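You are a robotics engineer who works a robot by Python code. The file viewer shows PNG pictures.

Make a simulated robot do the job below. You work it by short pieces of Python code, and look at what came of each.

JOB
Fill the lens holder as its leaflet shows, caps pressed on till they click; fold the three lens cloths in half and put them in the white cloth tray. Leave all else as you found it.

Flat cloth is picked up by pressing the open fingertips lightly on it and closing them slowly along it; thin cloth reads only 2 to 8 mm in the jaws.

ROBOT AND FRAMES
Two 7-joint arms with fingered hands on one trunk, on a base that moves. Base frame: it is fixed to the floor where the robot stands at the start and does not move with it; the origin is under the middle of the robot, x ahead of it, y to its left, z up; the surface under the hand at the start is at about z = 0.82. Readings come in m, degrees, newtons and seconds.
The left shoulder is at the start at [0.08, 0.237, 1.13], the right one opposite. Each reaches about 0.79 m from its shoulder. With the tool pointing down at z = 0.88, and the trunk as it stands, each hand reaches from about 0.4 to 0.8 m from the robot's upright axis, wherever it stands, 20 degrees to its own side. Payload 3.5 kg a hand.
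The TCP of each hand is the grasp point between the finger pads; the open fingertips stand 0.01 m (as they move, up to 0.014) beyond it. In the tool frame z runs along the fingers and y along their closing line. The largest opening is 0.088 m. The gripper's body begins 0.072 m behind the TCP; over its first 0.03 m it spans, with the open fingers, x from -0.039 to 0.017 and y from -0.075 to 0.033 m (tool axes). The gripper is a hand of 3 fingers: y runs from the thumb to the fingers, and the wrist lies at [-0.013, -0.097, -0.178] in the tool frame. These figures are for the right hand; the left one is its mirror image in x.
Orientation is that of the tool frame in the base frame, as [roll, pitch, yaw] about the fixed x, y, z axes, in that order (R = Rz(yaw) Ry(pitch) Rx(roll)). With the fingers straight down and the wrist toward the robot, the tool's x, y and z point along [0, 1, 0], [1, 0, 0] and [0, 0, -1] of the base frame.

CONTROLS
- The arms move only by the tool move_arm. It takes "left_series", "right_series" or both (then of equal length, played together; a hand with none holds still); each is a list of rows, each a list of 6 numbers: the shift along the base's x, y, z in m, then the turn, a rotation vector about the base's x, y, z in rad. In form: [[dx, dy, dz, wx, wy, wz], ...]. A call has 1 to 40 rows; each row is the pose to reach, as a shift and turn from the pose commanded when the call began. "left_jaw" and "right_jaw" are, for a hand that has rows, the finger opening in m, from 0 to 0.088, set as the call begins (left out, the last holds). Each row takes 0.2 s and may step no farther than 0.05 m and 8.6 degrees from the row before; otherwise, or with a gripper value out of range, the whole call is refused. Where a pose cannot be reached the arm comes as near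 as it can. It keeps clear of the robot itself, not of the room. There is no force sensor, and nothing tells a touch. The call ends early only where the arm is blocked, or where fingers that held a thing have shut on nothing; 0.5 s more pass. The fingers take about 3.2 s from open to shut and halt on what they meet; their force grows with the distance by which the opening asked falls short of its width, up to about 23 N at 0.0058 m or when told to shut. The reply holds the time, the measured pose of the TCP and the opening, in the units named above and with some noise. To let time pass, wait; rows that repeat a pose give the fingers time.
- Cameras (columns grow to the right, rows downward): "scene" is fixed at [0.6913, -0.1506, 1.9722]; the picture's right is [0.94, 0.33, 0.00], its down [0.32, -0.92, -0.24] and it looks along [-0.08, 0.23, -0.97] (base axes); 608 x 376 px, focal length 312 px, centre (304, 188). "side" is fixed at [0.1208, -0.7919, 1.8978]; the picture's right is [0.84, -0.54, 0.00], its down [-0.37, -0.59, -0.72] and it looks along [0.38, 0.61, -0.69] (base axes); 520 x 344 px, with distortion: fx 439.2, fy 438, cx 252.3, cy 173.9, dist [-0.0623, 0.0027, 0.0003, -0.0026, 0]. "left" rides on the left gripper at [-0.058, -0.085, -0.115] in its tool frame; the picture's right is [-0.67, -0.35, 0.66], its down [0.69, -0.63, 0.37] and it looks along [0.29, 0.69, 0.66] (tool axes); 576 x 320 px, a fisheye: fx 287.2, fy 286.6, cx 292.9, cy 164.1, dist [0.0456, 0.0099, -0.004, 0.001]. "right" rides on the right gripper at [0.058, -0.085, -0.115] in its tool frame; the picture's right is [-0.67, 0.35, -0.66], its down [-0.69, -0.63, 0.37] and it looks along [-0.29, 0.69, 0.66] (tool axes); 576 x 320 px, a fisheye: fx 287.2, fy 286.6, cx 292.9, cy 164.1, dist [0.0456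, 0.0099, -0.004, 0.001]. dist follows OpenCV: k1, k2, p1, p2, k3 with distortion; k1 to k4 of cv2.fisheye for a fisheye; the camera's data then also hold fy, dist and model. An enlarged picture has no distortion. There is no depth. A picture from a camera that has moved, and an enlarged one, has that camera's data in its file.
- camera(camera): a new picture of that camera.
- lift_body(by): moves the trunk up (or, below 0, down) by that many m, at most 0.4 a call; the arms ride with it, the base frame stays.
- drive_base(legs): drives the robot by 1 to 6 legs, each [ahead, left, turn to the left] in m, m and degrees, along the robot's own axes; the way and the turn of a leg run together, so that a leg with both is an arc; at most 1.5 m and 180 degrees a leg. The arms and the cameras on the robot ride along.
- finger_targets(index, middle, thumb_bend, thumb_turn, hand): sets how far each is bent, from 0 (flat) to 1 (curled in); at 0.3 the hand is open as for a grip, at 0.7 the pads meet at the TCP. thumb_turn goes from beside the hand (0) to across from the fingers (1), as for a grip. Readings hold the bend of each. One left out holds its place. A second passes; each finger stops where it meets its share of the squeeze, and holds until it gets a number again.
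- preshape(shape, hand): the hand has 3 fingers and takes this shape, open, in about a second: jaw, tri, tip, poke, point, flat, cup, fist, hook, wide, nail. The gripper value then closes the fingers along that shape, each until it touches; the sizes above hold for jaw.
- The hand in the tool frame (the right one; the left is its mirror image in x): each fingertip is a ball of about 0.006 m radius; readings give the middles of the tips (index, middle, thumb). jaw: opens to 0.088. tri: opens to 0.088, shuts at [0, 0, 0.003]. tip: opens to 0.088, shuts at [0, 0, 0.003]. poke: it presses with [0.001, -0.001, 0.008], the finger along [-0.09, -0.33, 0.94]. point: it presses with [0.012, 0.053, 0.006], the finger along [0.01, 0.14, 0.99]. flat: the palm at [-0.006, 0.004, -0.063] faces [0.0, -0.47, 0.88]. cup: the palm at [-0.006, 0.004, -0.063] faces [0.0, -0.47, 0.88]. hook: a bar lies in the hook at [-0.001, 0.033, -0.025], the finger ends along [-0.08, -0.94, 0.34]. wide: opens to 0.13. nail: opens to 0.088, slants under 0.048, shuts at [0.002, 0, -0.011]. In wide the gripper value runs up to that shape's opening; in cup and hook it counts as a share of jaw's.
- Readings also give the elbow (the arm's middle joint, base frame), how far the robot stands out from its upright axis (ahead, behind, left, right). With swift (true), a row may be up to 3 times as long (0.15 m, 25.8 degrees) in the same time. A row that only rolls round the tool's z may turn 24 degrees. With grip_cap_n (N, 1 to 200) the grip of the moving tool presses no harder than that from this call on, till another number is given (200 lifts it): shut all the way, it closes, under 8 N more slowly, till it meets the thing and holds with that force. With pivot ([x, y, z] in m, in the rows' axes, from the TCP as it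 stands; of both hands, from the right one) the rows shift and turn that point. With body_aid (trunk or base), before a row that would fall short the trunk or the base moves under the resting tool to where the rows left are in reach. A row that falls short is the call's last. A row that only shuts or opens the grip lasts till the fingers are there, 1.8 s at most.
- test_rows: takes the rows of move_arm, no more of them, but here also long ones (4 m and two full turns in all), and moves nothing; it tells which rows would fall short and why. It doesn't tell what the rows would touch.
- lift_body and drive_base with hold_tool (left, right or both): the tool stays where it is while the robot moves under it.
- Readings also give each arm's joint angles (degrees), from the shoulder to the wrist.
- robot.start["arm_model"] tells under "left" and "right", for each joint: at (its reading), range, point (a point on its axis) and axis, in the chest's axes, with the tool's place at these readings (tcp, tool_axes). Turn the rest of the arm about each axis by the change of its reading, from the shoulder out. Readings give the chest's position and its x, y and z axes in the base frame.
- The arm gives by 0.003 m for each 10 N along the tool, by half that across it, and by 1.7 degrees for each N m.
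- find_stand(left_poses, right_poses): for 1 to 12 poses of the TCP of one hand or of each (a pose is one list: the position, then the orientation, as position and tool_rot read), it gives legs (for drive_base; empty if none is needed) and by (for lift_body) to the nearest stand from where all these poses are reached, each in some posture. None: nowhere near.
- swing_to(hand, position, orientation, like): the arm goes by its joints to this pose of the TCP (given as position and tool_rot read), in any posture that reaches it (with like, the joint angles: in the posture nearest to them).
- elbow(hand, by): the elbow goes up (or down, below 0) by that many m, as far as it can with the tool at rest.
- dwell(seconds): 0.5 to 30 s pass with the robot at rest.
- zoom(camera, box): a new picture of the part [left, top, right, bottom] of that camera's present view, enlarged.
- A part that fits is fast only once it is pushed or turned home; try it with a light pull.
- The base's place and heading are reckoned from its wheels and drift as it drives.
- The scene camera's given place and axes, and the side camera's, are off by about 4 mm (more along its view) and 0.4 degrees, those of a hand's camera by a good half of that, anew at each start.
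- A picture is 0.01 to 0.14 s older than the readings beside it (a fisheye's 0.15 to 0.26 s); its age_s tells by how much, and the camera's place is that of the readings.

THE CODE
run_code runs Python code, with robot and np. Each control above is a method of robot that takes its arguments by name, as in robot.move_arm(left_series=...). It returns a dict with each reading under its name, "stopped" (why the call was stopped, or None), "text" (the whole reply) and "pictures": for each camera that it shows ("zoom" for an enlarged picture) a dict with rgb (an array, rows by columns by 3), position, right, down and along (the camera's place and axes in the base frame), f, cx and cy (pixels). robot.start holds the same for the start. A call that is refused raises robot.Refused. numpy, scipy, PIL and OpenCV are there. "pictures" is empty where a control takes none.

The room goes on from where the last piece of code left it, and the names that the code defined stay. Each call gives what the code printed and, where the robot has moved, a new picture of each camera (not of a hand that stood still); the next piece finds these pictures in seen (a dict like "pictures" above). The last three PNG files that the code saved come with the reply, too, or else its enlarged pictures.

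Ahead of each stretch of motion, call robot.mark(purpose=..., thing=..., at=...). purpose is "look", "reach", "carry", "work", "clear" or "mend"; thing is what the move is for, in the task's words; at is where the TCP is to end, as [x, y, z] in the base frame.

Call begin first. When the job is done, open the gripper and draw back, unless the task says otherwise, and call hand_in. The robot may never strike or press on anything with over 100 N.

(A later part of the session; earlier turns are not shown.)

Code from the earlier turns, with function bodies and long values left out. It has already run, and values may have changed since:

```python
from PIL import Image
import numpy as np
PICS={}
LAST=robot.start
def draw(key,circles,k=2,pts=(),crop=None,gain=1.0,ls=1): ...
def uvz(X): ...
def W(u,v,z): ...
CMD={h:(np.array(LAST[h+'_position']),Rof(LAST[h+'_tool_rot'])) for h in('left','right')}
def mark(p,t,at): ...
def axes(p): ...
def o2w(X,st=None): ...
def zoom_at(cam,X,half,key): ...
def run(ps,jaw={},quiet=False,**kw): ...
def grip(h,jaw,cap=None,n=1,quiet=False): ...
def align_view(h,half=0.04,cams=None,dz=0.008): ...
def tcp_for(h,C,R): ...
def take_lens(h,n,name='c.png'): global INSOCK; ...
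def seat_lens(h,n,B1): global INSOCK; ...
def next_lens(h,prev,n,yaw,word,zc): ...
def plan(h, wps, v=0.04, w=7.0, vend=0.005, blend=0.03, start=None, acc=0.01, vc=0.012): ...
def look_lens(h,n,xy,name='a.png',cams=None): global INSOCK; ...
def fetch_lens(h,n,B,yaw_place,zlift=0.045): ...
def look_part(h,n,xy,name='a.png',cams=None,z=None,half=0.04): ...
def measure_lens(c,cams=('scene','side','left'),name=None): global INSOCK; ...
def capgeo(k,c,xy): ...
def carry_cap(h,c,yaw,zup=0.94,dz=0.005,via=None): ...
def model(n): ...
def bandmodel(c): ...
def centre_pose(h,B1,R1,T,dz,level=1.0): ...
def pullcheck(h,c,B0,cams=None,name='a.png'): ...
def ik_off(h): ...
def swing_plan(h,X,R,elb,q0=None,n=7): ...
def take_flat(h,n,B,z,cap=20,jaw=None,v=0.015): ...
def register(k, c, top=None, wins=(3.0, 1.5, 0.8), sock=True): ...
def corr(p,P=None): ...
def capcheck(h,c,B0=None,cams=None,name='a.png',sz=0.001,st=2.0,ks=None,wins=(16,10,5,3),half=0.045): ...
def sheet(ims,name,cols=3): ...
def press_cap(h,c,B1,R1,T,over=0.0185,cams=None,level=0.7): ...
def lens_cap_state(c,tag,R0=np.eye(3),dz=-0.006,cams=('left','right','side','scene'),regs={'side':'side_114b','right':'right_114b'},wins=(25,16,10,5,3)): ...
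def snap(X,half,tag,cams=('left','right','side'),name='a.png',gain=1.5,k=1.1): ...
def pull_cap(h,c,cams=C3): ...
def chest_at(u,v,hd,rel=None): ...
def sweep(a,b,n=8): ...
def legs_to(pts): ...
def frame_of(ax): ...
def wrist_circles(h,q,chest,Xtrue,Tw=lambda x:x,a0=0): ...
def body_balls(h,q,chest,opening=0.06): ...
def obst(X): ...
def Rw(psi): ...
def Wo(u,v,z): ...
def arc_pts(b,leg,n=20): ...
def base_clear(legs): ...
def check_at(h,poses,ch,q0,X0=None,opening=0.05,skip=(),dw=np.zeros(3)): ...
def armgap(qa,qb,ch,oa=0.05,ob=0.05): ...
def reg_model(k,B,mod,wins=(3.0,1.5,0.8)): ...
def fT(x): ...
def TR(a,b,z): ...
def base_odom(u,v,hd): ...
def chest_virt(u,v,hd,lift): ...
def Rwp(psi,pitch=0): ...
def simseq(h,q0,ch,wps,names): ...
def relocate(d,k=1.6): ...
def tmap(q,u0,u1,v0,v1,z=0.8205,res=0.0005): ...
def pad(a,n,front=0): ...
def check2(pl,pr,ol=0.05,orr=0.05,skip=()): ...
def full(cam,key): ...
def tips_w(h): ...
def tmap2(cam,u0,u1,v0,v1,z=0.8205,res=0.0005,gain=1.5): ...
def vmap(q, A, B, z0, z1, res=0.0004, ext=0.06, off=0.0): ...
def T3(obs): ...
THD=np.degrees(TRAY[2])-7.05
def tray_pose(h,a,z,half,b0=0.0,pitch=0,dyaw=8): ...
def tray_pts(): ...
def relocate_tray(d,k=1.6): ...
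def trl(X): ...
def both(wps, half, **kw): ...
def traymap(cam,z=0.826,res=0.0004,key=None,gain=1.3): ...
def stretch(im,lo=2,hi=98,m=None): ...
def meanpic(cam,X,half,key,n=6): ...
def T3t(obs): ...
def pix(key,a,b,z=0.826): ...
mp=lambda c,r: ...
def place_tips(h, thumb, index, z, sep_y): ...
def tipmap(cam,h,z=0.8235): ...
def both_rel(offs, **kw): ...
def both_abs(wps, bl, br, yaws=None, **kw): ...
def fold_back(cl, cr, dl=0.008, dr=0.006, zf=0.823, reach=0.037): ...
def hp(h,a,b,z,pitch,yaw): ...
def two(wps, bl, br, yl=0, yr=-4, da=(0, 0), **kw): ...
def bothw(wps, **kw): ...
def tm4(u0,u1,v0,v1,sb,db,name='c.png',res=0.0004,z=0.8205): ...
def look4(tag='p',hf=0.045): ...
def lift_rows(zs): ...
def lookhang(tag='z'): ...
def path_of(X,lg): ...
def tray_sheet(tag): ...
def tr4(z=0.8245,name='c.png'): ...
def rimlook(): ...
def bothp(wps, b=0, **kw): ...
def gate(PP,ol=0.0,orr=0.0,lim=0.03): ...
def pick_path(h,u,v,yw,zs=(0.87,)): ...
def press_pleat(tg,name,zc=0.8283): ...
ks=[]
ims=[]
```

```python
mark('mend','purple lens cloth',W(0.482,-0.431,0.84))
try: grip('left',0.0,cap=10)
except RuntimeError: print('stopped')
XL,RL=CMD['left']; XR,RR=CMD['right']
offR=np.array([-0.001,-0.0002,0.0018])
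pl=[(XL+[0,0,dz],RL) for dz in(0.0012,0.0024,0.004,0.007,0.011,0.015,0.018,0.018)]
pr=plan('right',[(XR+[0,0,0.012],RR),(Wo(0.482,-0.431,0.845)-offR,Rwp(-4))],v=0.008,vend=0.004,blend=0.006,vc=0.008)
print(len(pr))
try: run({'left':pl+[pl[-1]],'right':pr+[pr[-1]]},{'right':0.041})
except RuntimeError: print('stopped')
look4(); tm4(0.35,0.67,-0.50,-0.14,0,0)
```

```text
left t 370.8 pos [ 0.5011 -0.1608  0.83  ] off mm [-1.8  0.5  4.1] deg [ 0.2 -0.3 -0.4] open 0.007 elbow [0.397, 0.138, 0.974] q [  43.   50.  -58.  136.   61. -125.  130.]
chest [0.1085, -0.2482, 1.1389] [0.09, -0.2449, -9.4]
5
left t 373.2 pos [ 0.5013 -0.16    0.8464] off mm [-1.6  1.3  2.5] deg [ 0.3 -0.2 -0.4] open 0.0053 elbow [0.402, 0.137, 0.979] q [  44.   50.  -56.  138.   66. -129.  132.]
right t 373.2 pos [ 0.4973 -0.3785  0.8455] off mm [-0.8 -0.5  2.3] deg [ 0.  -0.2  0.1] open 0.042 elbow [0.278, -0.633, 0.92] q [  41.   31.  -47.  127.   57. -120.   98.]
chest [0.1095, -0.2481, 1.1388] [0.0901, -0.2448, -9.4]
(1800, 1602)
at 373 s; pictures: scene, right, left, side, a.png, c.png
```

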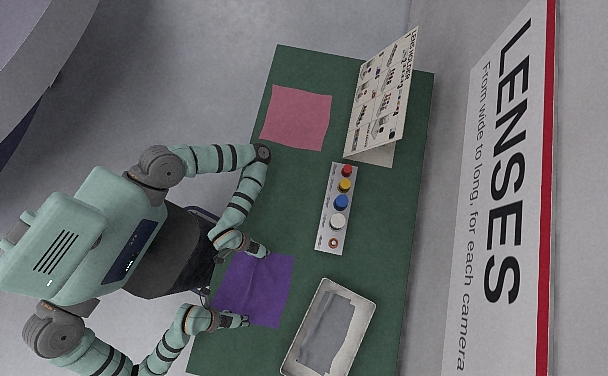

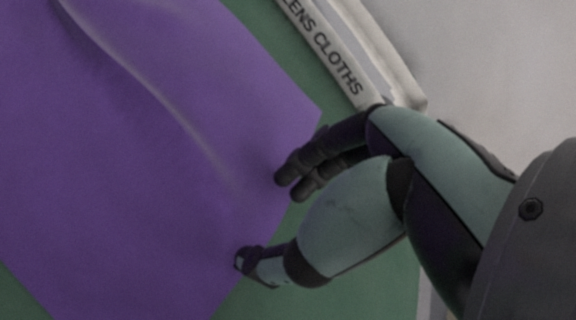

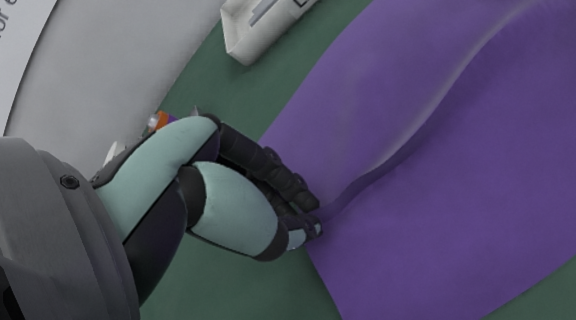

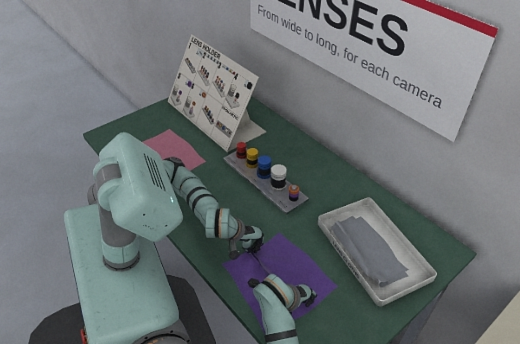

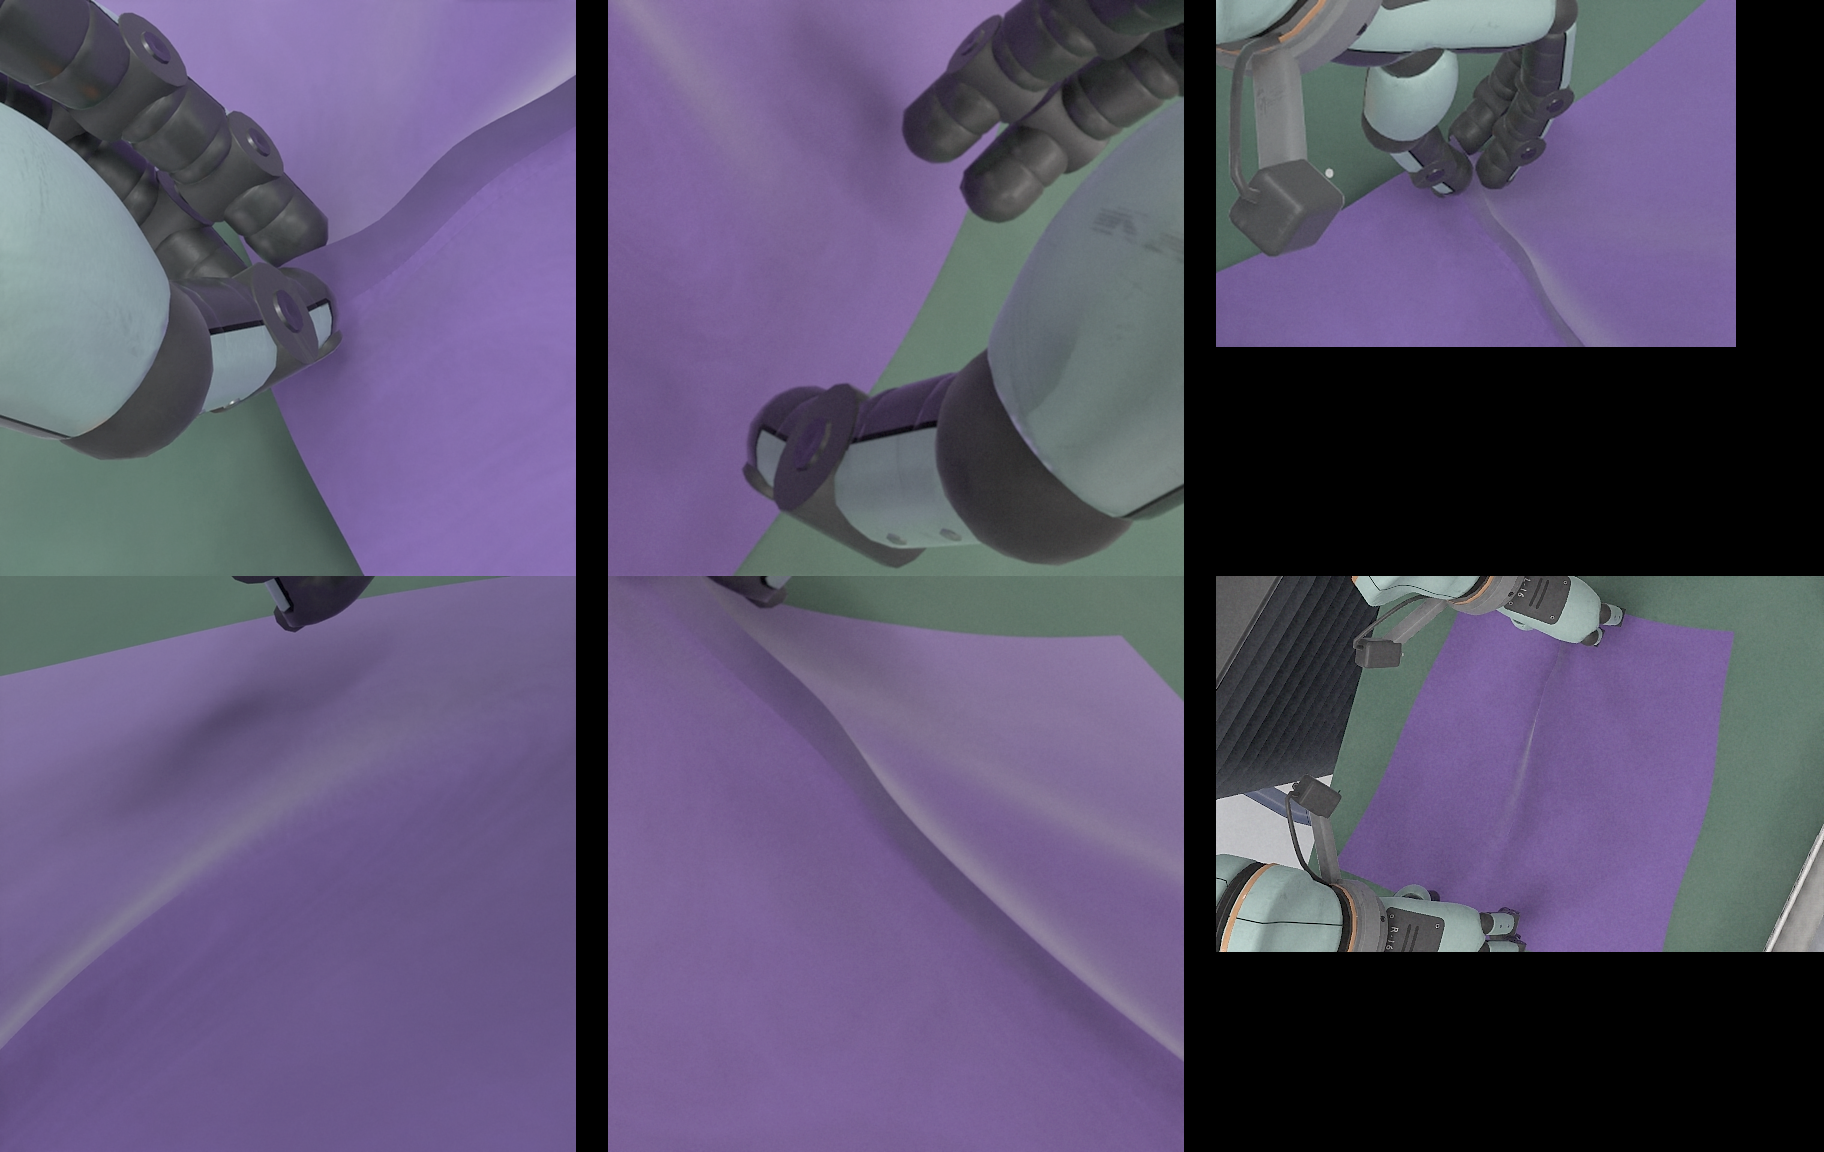

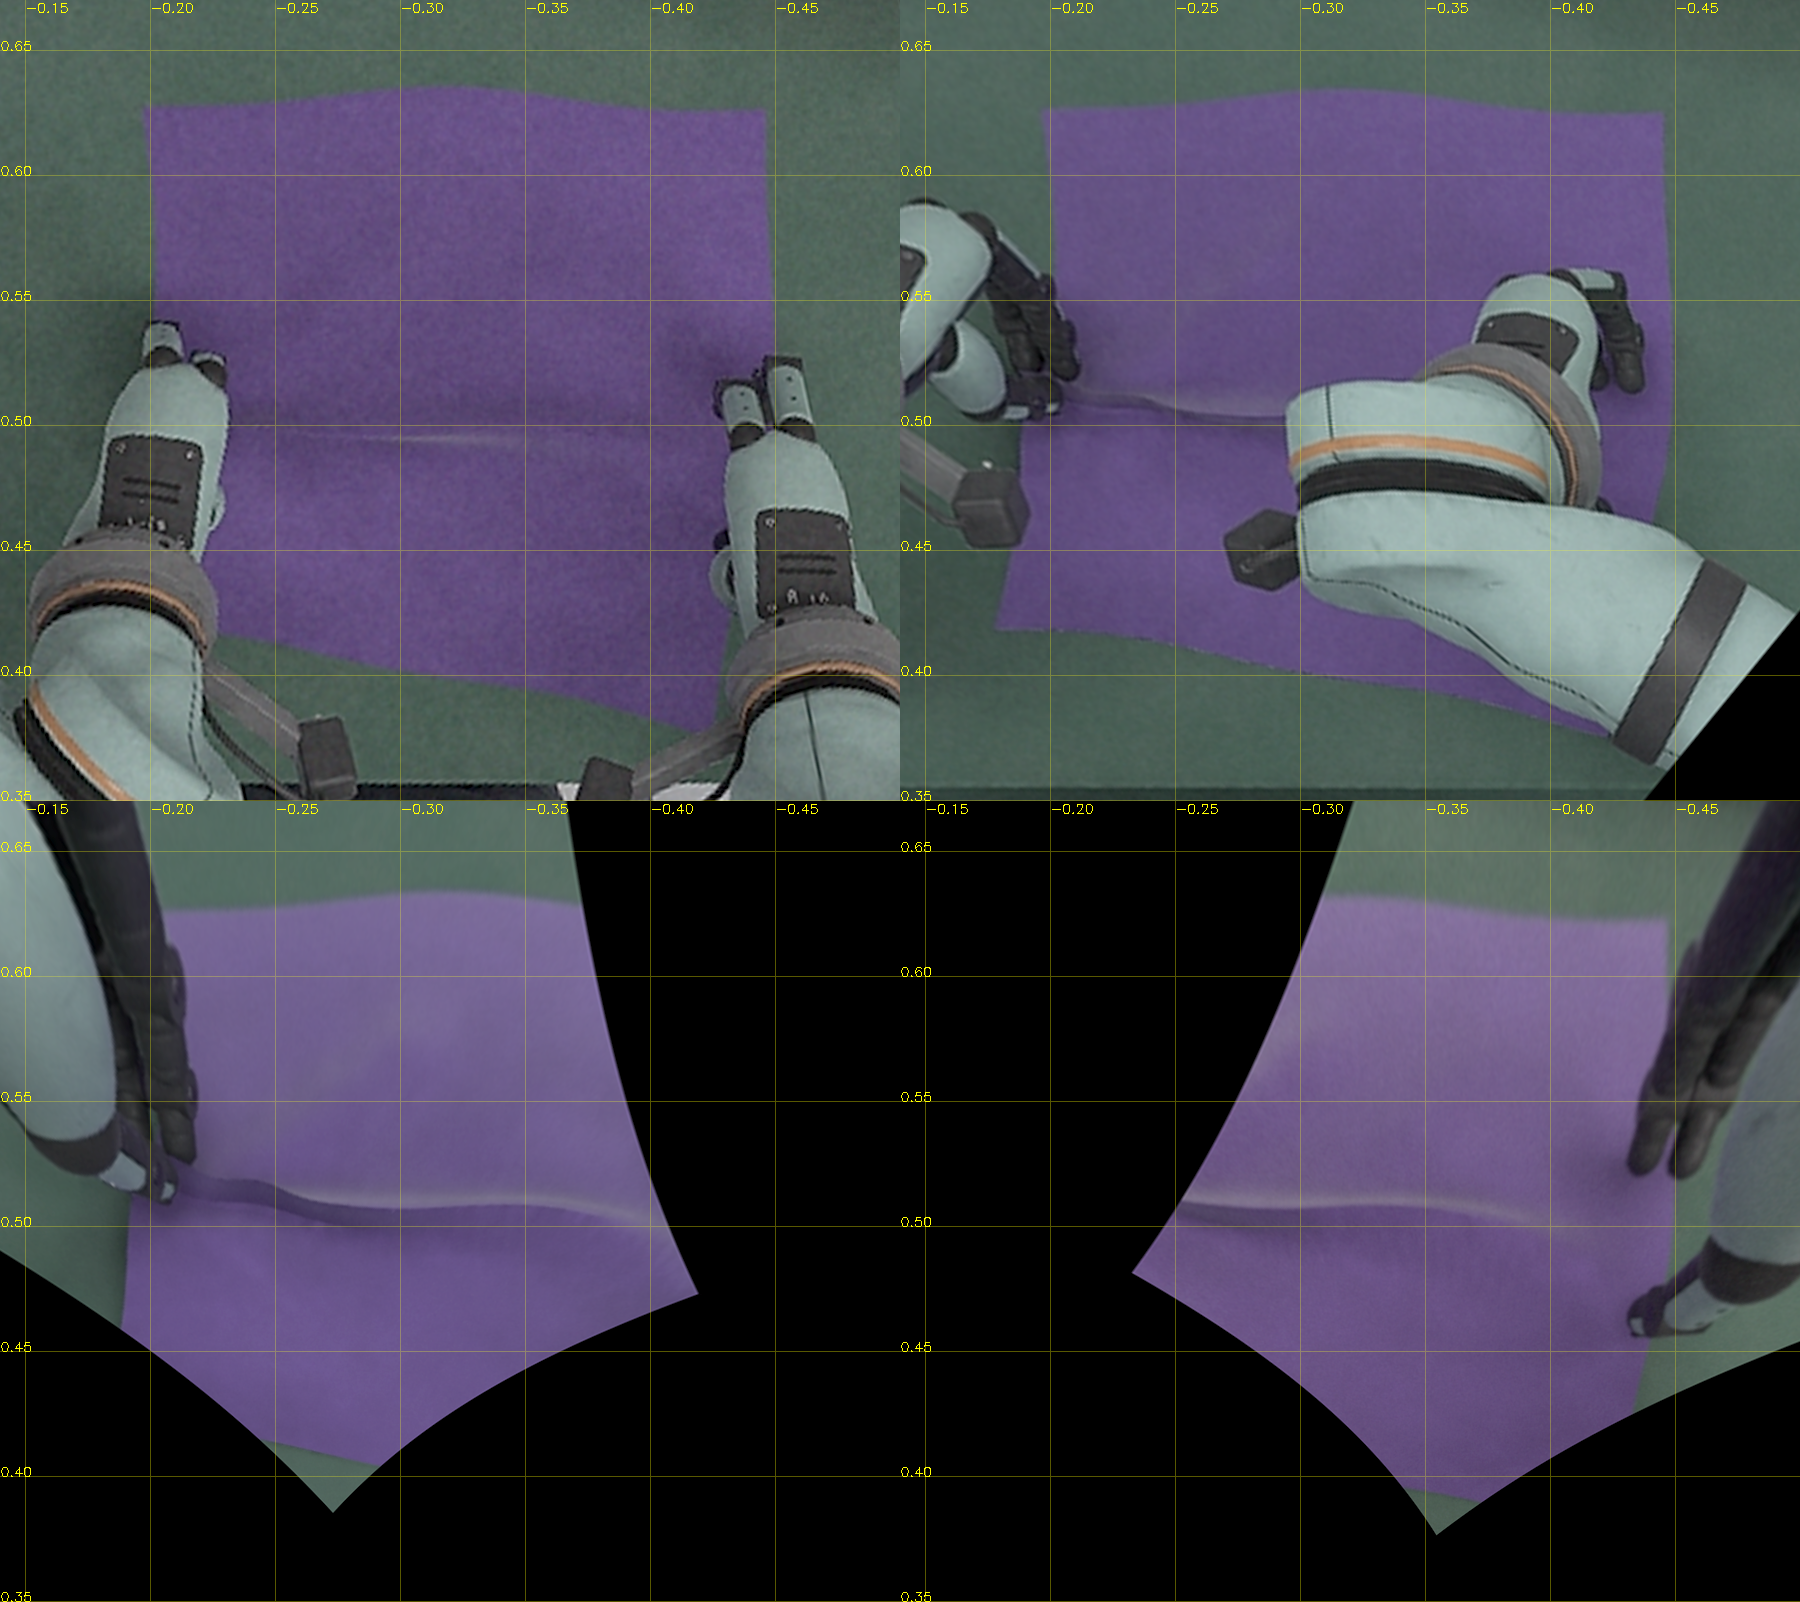

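```python
offR=np.array(LAST['right_position'])-CMD['right'][0]; offR[2]=0.0019
pr=plan('right',[(Wo(0.487,-0.426,0.838)-offR,None),(Wo(0.487,-0.426,0.8272)-offR,None)],v=0.008,vend=0.003,blend=0.005,vc=0.008)
gate({'right':pr},0.041,0.041)
mark('mend','purple lens cloth',W(0.487,-0.426,0.828))
run({'right':pr+[pr[-1]]})
print([np.round(uvz(t),4) for t in tips_w('right')])
grip('right',0.014,cap=8); robot.dwell(seconds=0.5)
print([np.round(uvz(t),4) for t in tips_w('right')])
look4(); tm4(0.35,0.67,-0.50,-0.14,0,0)
```

```text
right [  40.   30.  -49.  123.   53. -115.   96.] {'table': (0.048, 'palm', 3)}
every row is in reach
right t 374.4 pos [ 0.5016 -0.3724  0.8294] off mm [-0.8 -0.1  4.1] deg [-0.1 -0.3  0.1] open 0.042 elbow [0.276, -0.629, 0.917] q [  40.   30.  -49.  124.   53. -116.   96.]
chest [0.1089, -0.2479, 1.139] [0.0901, -0.2448, -9.4]
[array([ 0.5144, -0.4226,  0.8257]), array([ 0.513 , -0.4362,  0.827 ]), array([ 0.4597, -0.4235,  0.8272])]
right t 375.9 pos [ 0.5023 -0.3724  0.8284] off mm [-0.1 -0.1  3.1] deg [-0.1 -0.4  0.1] open 0.0164 elbow [0.276, -0.629, 0.917] q [  40.   30.  -49.  124.   52. -115.   96.]
chest [0.1095, -0.2479, 1.1388] [0.0901, -0.2448, -9.4]
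[array([ 0.4959, -0.4214,  0.827 ]), array([ 0.4995, -0.4353,  0.8267]), array([ 0.4806, -0.4247,  0.8284])]
(1800, 1602)
at 377 s; pictures: scene, right, side, a.png, c.png
```

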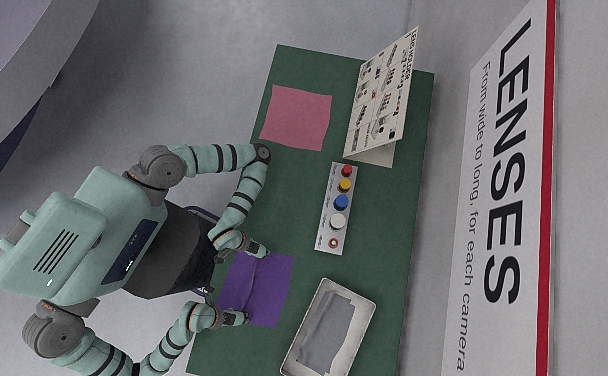

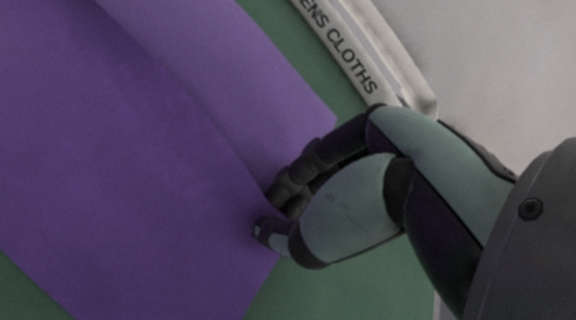

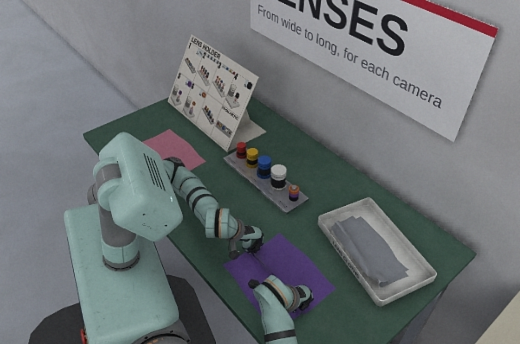

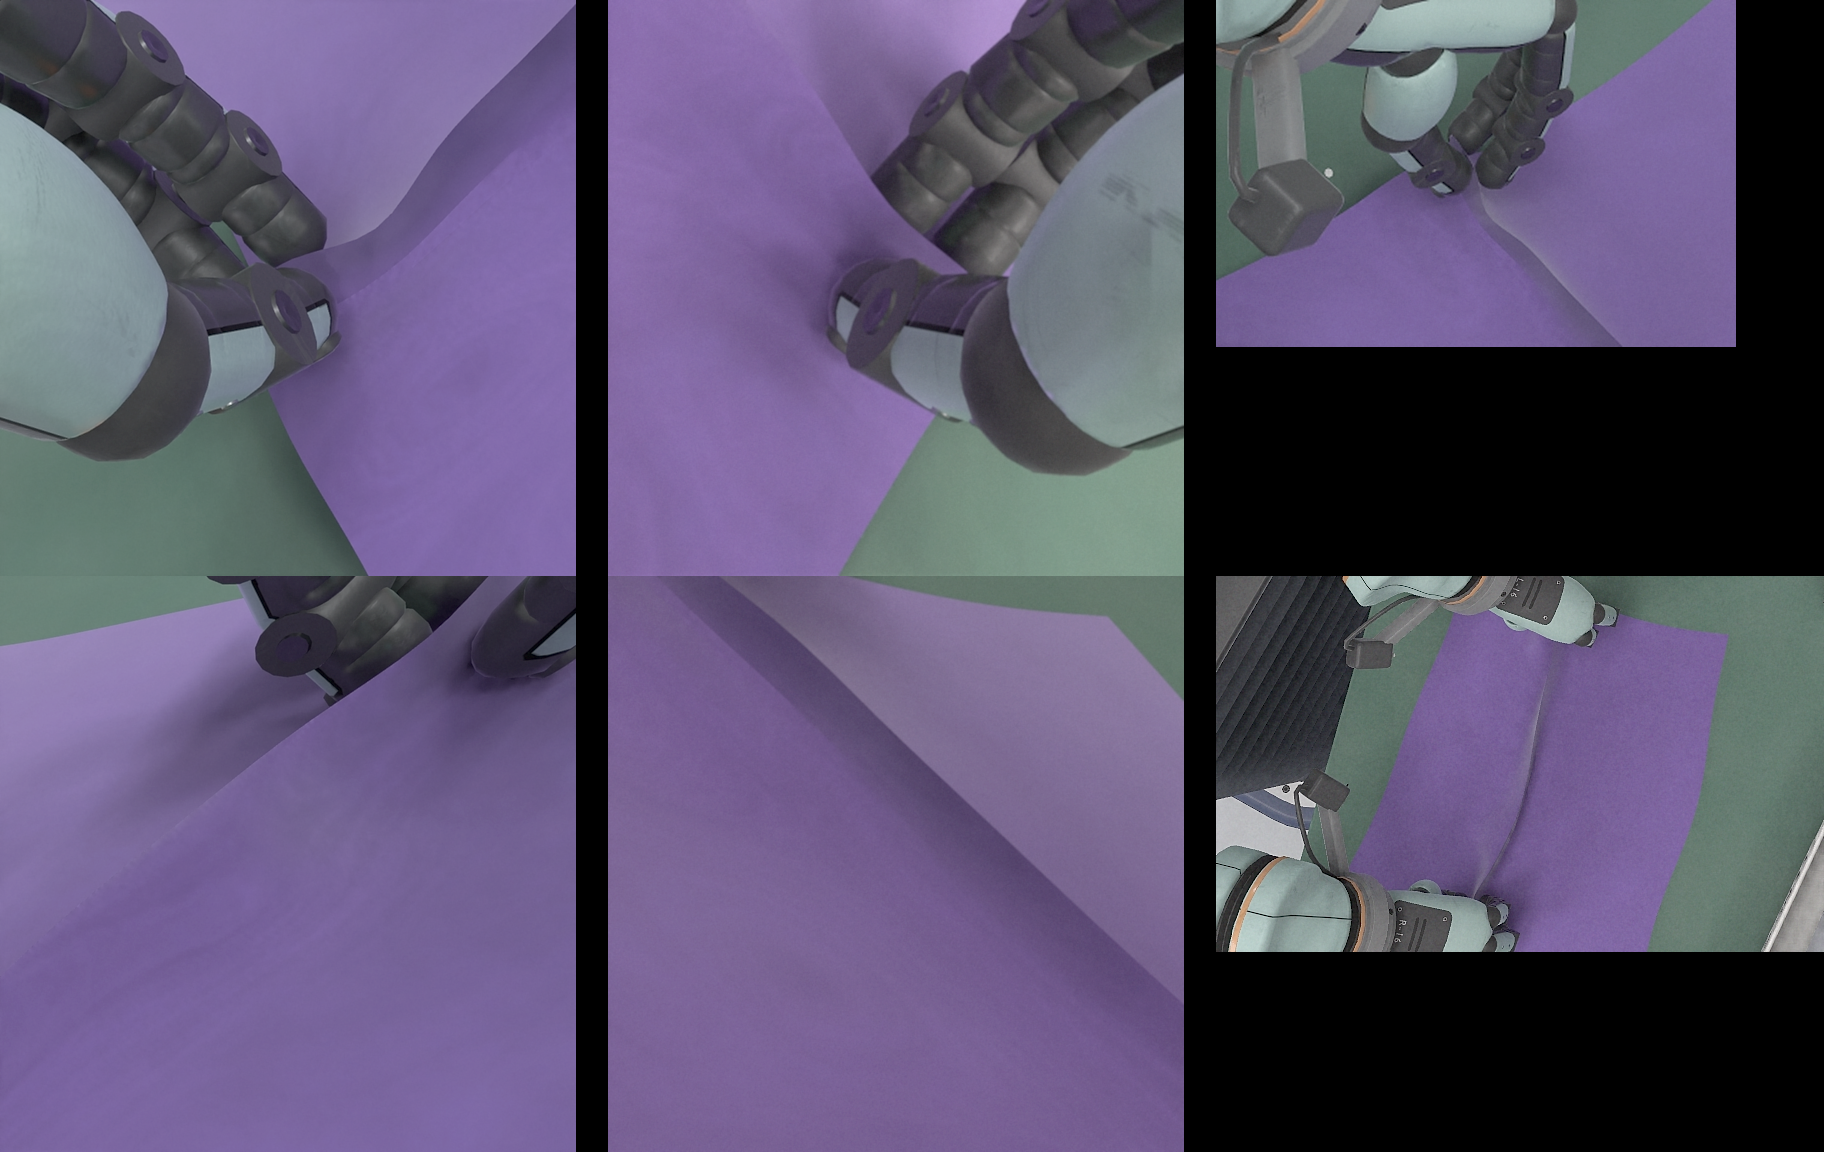

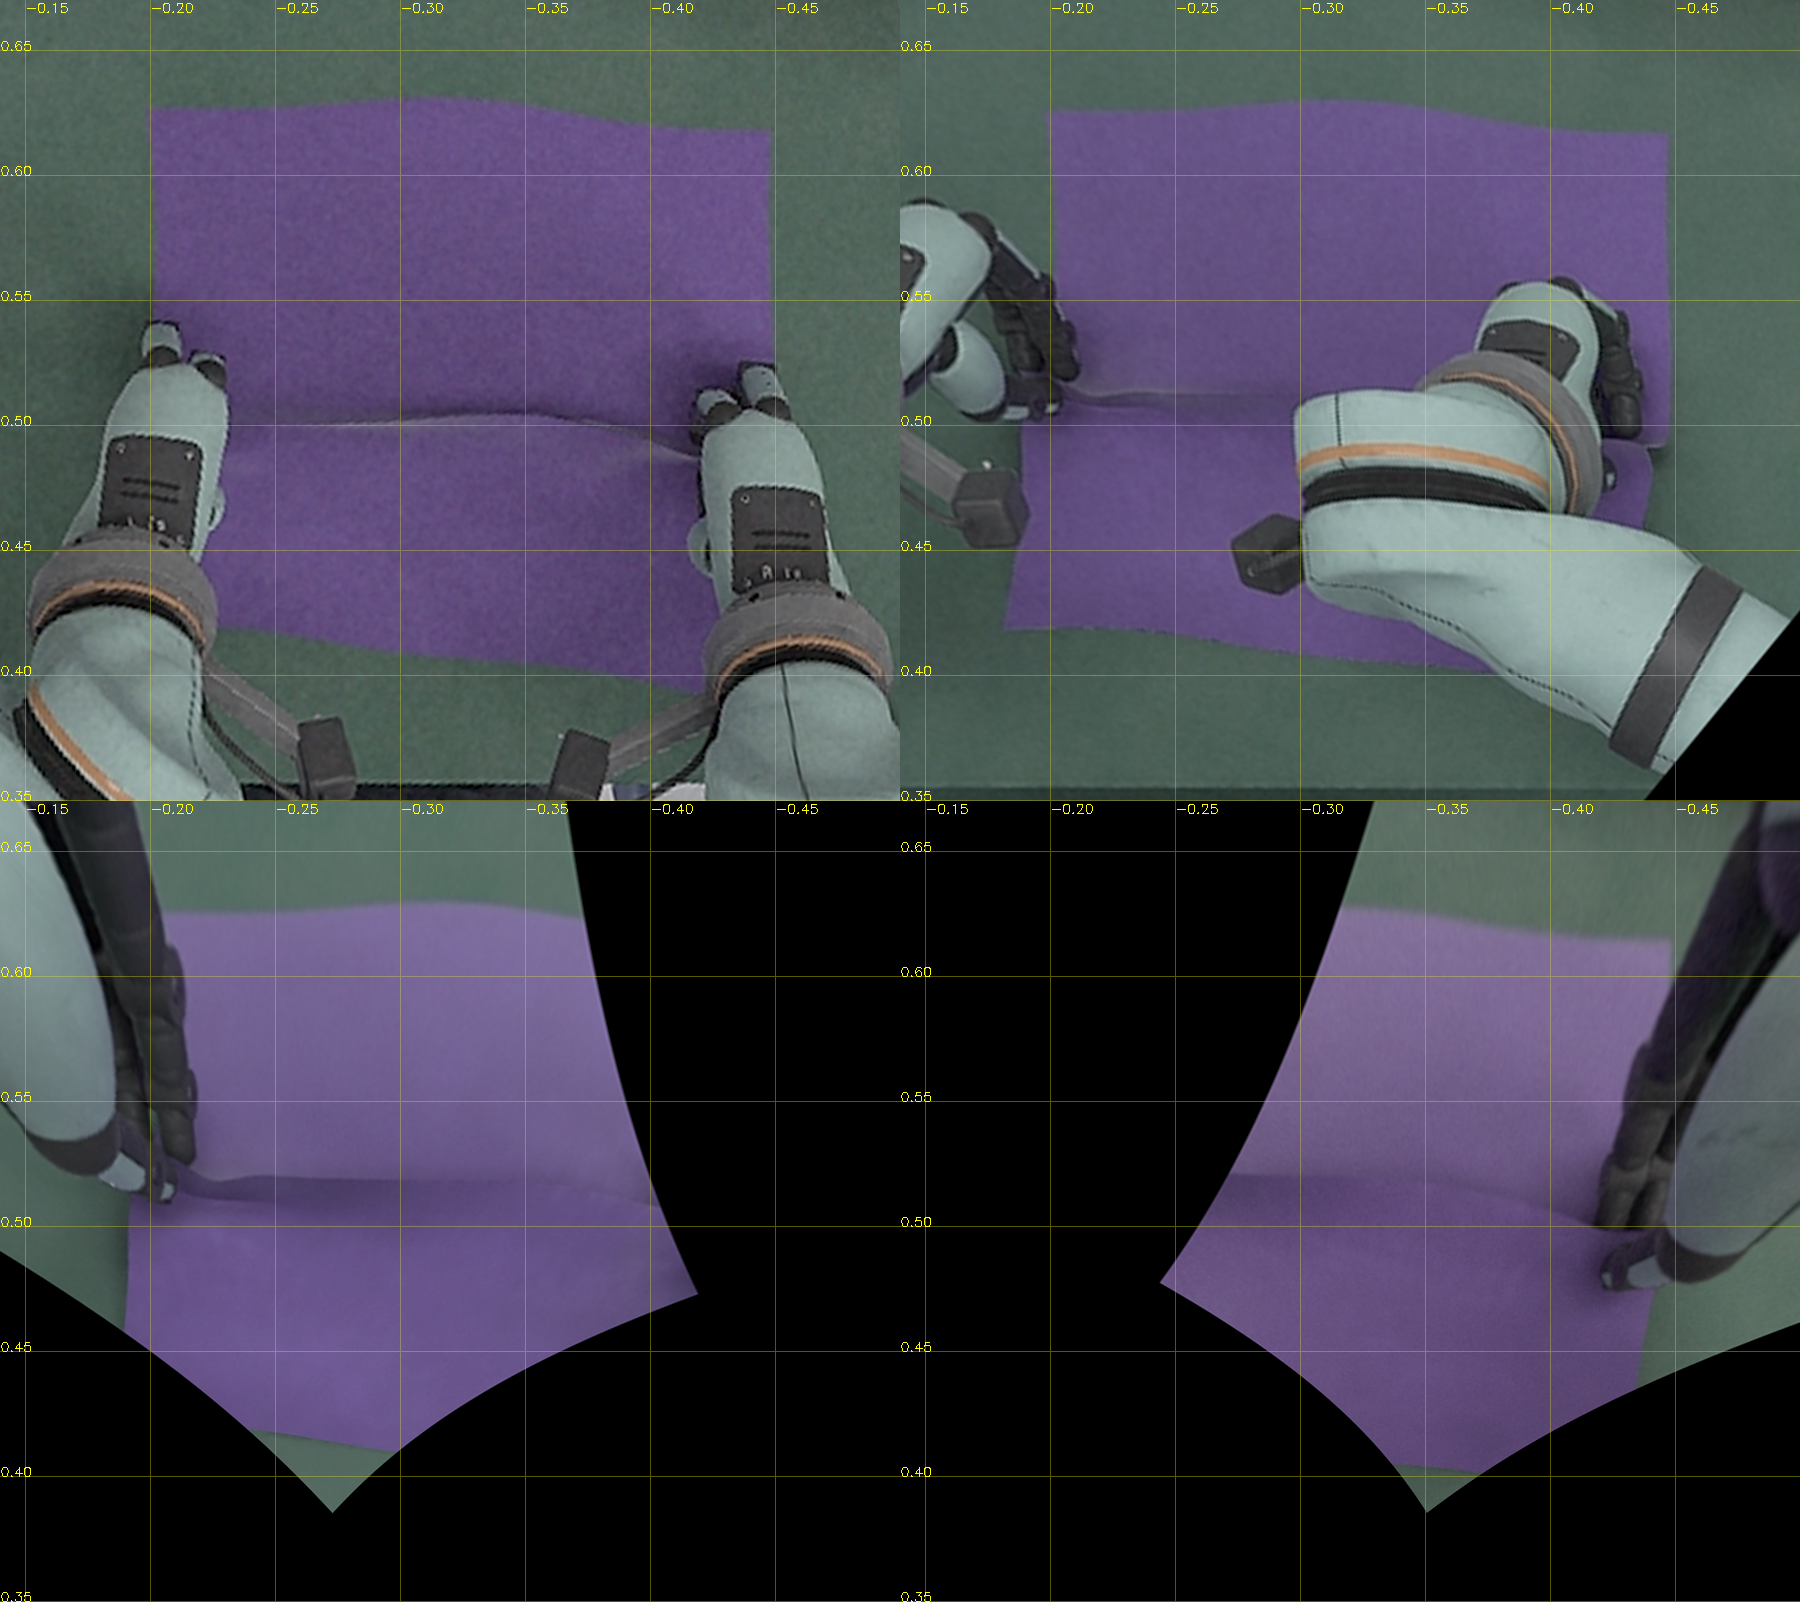

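```python
mark('work','purple lens cloth',W(0.50,-0.426,0.88))
try: grip('right',0.0,cap=10)
except RuntimeError: print('stopped')
XL,RL=CMD['left']; XR,RR=CMD['right']; z0=XR[2]; zl=XL[2]
zs=[z0+d for d in(0.0012,0.0024,0.0036,0.005,0.008,0.013,0.02,0.028,0.037,0.046,0.054,0.058,0.058)]
PP={'right':[(np.array([*XR[:2],z]),RR) for z in zs],'left':[(np.array([*XL[:2],max(z,zl)]),RL) for z in zs]}
gate(PP)
try: run(PP)
except RuntimeError: print('stopped')
look4()
```

```text
right t 377.7 pos [ 0.5022 -0.3727  0.8286] off mm [-0.2 -0.4  3.3] deg [-0.1 -0.4 -0. ] open 0.007 elbow [0.276, -0.629, 0.917] q [  40.   30.  -49.  124.   52. -115.   96.]
chest [0.1094, -0.248, 1.1388] [0.09, -0.2449, -9.4]
left [  49.   51.  -52.  141.   79. -136.  139.] {}
right [  45.   28.  -43.  128.   67. -131.  103.] {'table': (0.049, 'palm', 0)}
every row is in reach
right t 380.7 pos [ 0.5018 -0.3721  0.885 ] off mm [-0.6  0.2  1.7] deg [ 0.  -0.2  0.1] open 0.0056 elbow [0.301, -0.621, 0.931] q [  45.   29.  -43.  128.   67. -130.  103.]
left t 380.7 pos [ 0.5012 -0.1603  0.8855] off mm [-1.7  1.   2.2] deg [ 0.2 -0.2 -0.4] open 0.0053 elbow [0.42, 0.132, 1.001] q [  49.   51.  -52.  142.   80. -137.  139.]
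chest [0.1095, -0.248, 1.1392] [0.0901, -0.2448, -9.4]
at 381 s; pictures: scene, right, left, side, a.png
```

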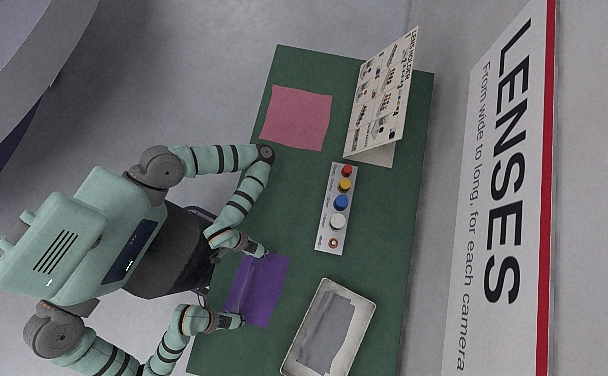

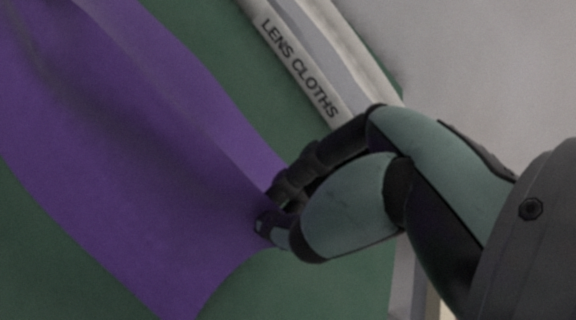

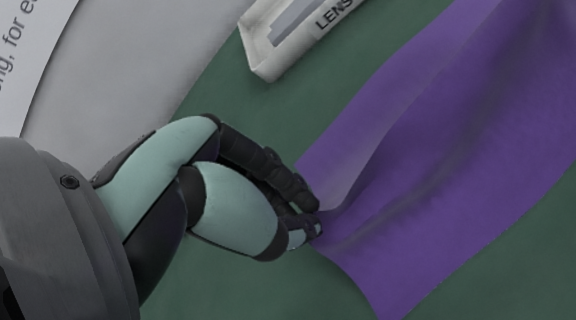

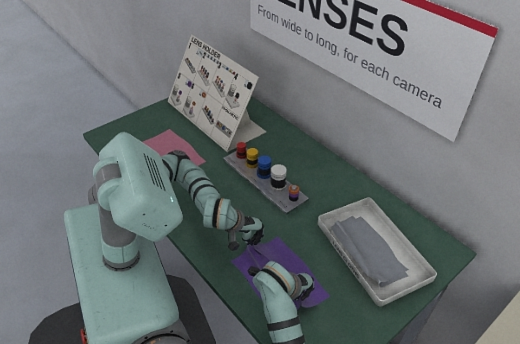

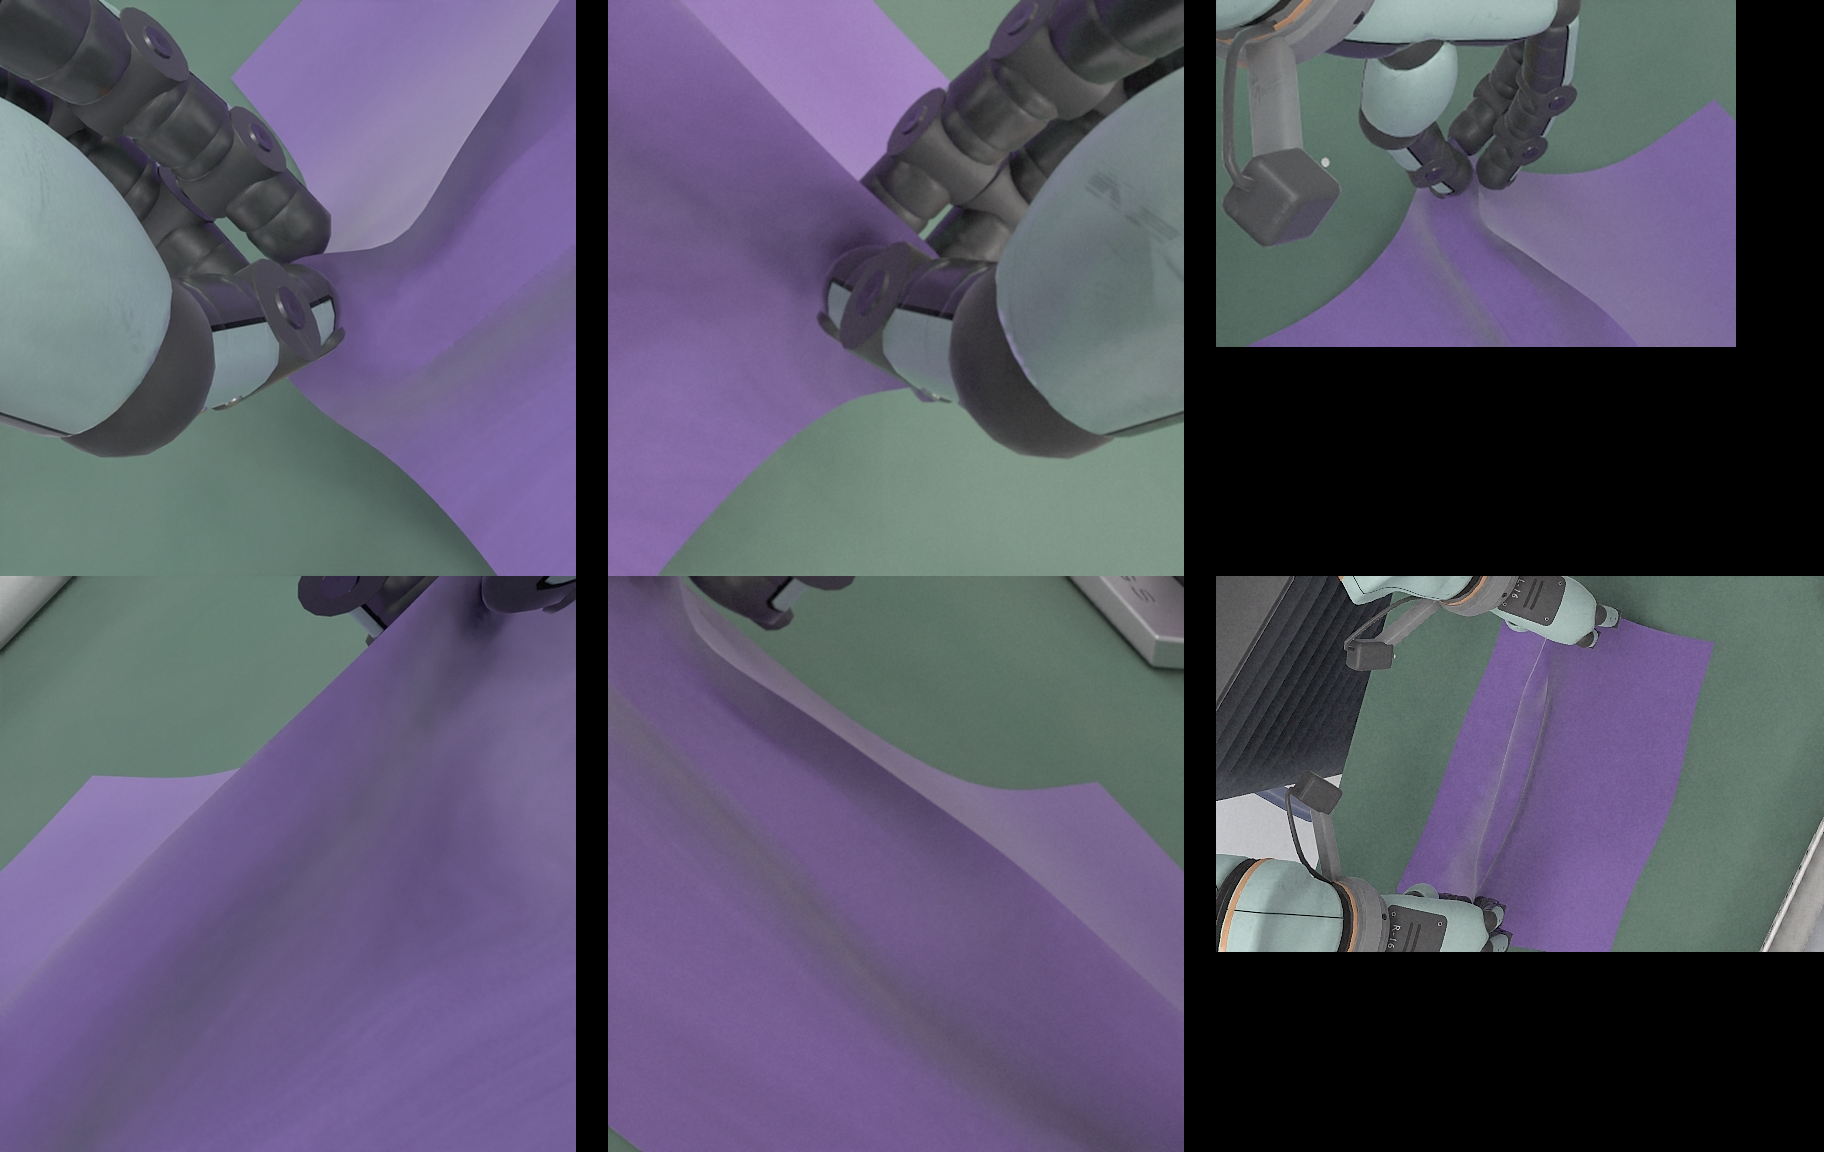

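```python
Xm=uvz(o2w((CMD['left'][0]+CMD['right'][0])/2)); d=uvz(o2w(CMD['left'][0]))-uvz(o2w(CMD['right'][0])); y0=np.degrees(np.arctan2(-d[0],d[1])); print(Xm,y0,np.linalg.norm(d))
E=uvz(TR(-0.15,0,0.985))
PP=bothw([(Xm[0]+0.008,Xm[1],0.94,0,y0),(Xm[0]+0.035,Xm[1]-0.008,0.988,0,y0-1),(E[0],E[1],0.985,0,THD)],v=0.02,vend=0.006,blend=0.03,vc=0.02)
print(len(PP['left'])); gate(PP)
mark('carry','purple lens cloth',o2w(PP['right'][-1][0]))
run({h:PP[h]+[PP[h][-1]] for h in PP})
def hanglook():
    Xl=o2w(CMD['left'][0]); Xr=o2w(CMD['right'][0]); Xm=(Xl+Xr)/2; ks=[]
    for cam,X,hf in (('scene',Xm-[0,0,0.08],0.14),('side',Xl-[0,0,0.08],0.09),('side',Xr-[0,0,0.08],0.09),('left',Xl-[0,0.03,0.10],0.08),('right',Xr-[0,-0.03,0.10],0.08),('left',Xr-[0,0,0.09],0.08)):
        kk='y%d'%len(ks)
        if zoom_at(cam,X,hf,kk) is not None: ks.append(kk)
    sheet([draw(k,[],gain=1.4,k=1.0) for k in ks],'a.png',3)
hanglook()
```

```text
[ 0.4982 -0.3206  0.8833] -5.646631611220412 0.21103500749290288
15
left [  65.   36.  -33.  102.   79. -123.   94.] {}
right [  64.   26.  -28.   99.   74. -128.   90.] {}
every row is in reach
left t 384.1 pos [ 0.6769 -0.2182  0.9872] off mm [-1.7  0.1  2.2] deg [ 0.2  0.2 -0.3] open 0.0053 elbow [0.4779, 0.044, 1.036] q [  66.   37.  -33.  103.   80. -123.   95.]
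right t 384.1 pos [ 0.646  -0.4274  0.9863] off mm [-0.7 -0.5  1.3] deg [ 0.1 -0.2 -0. ] open 0.0056 elbow [0.376, -0.609, 1.02] q [  66.   29.  -31.  100.   76. -126.   92.]
chest [0.1109, -0.2486, 1.139] [0.0901, -0.2448, -9.4]
at 388 s; pictures: scene, right, left, side, a.png
```

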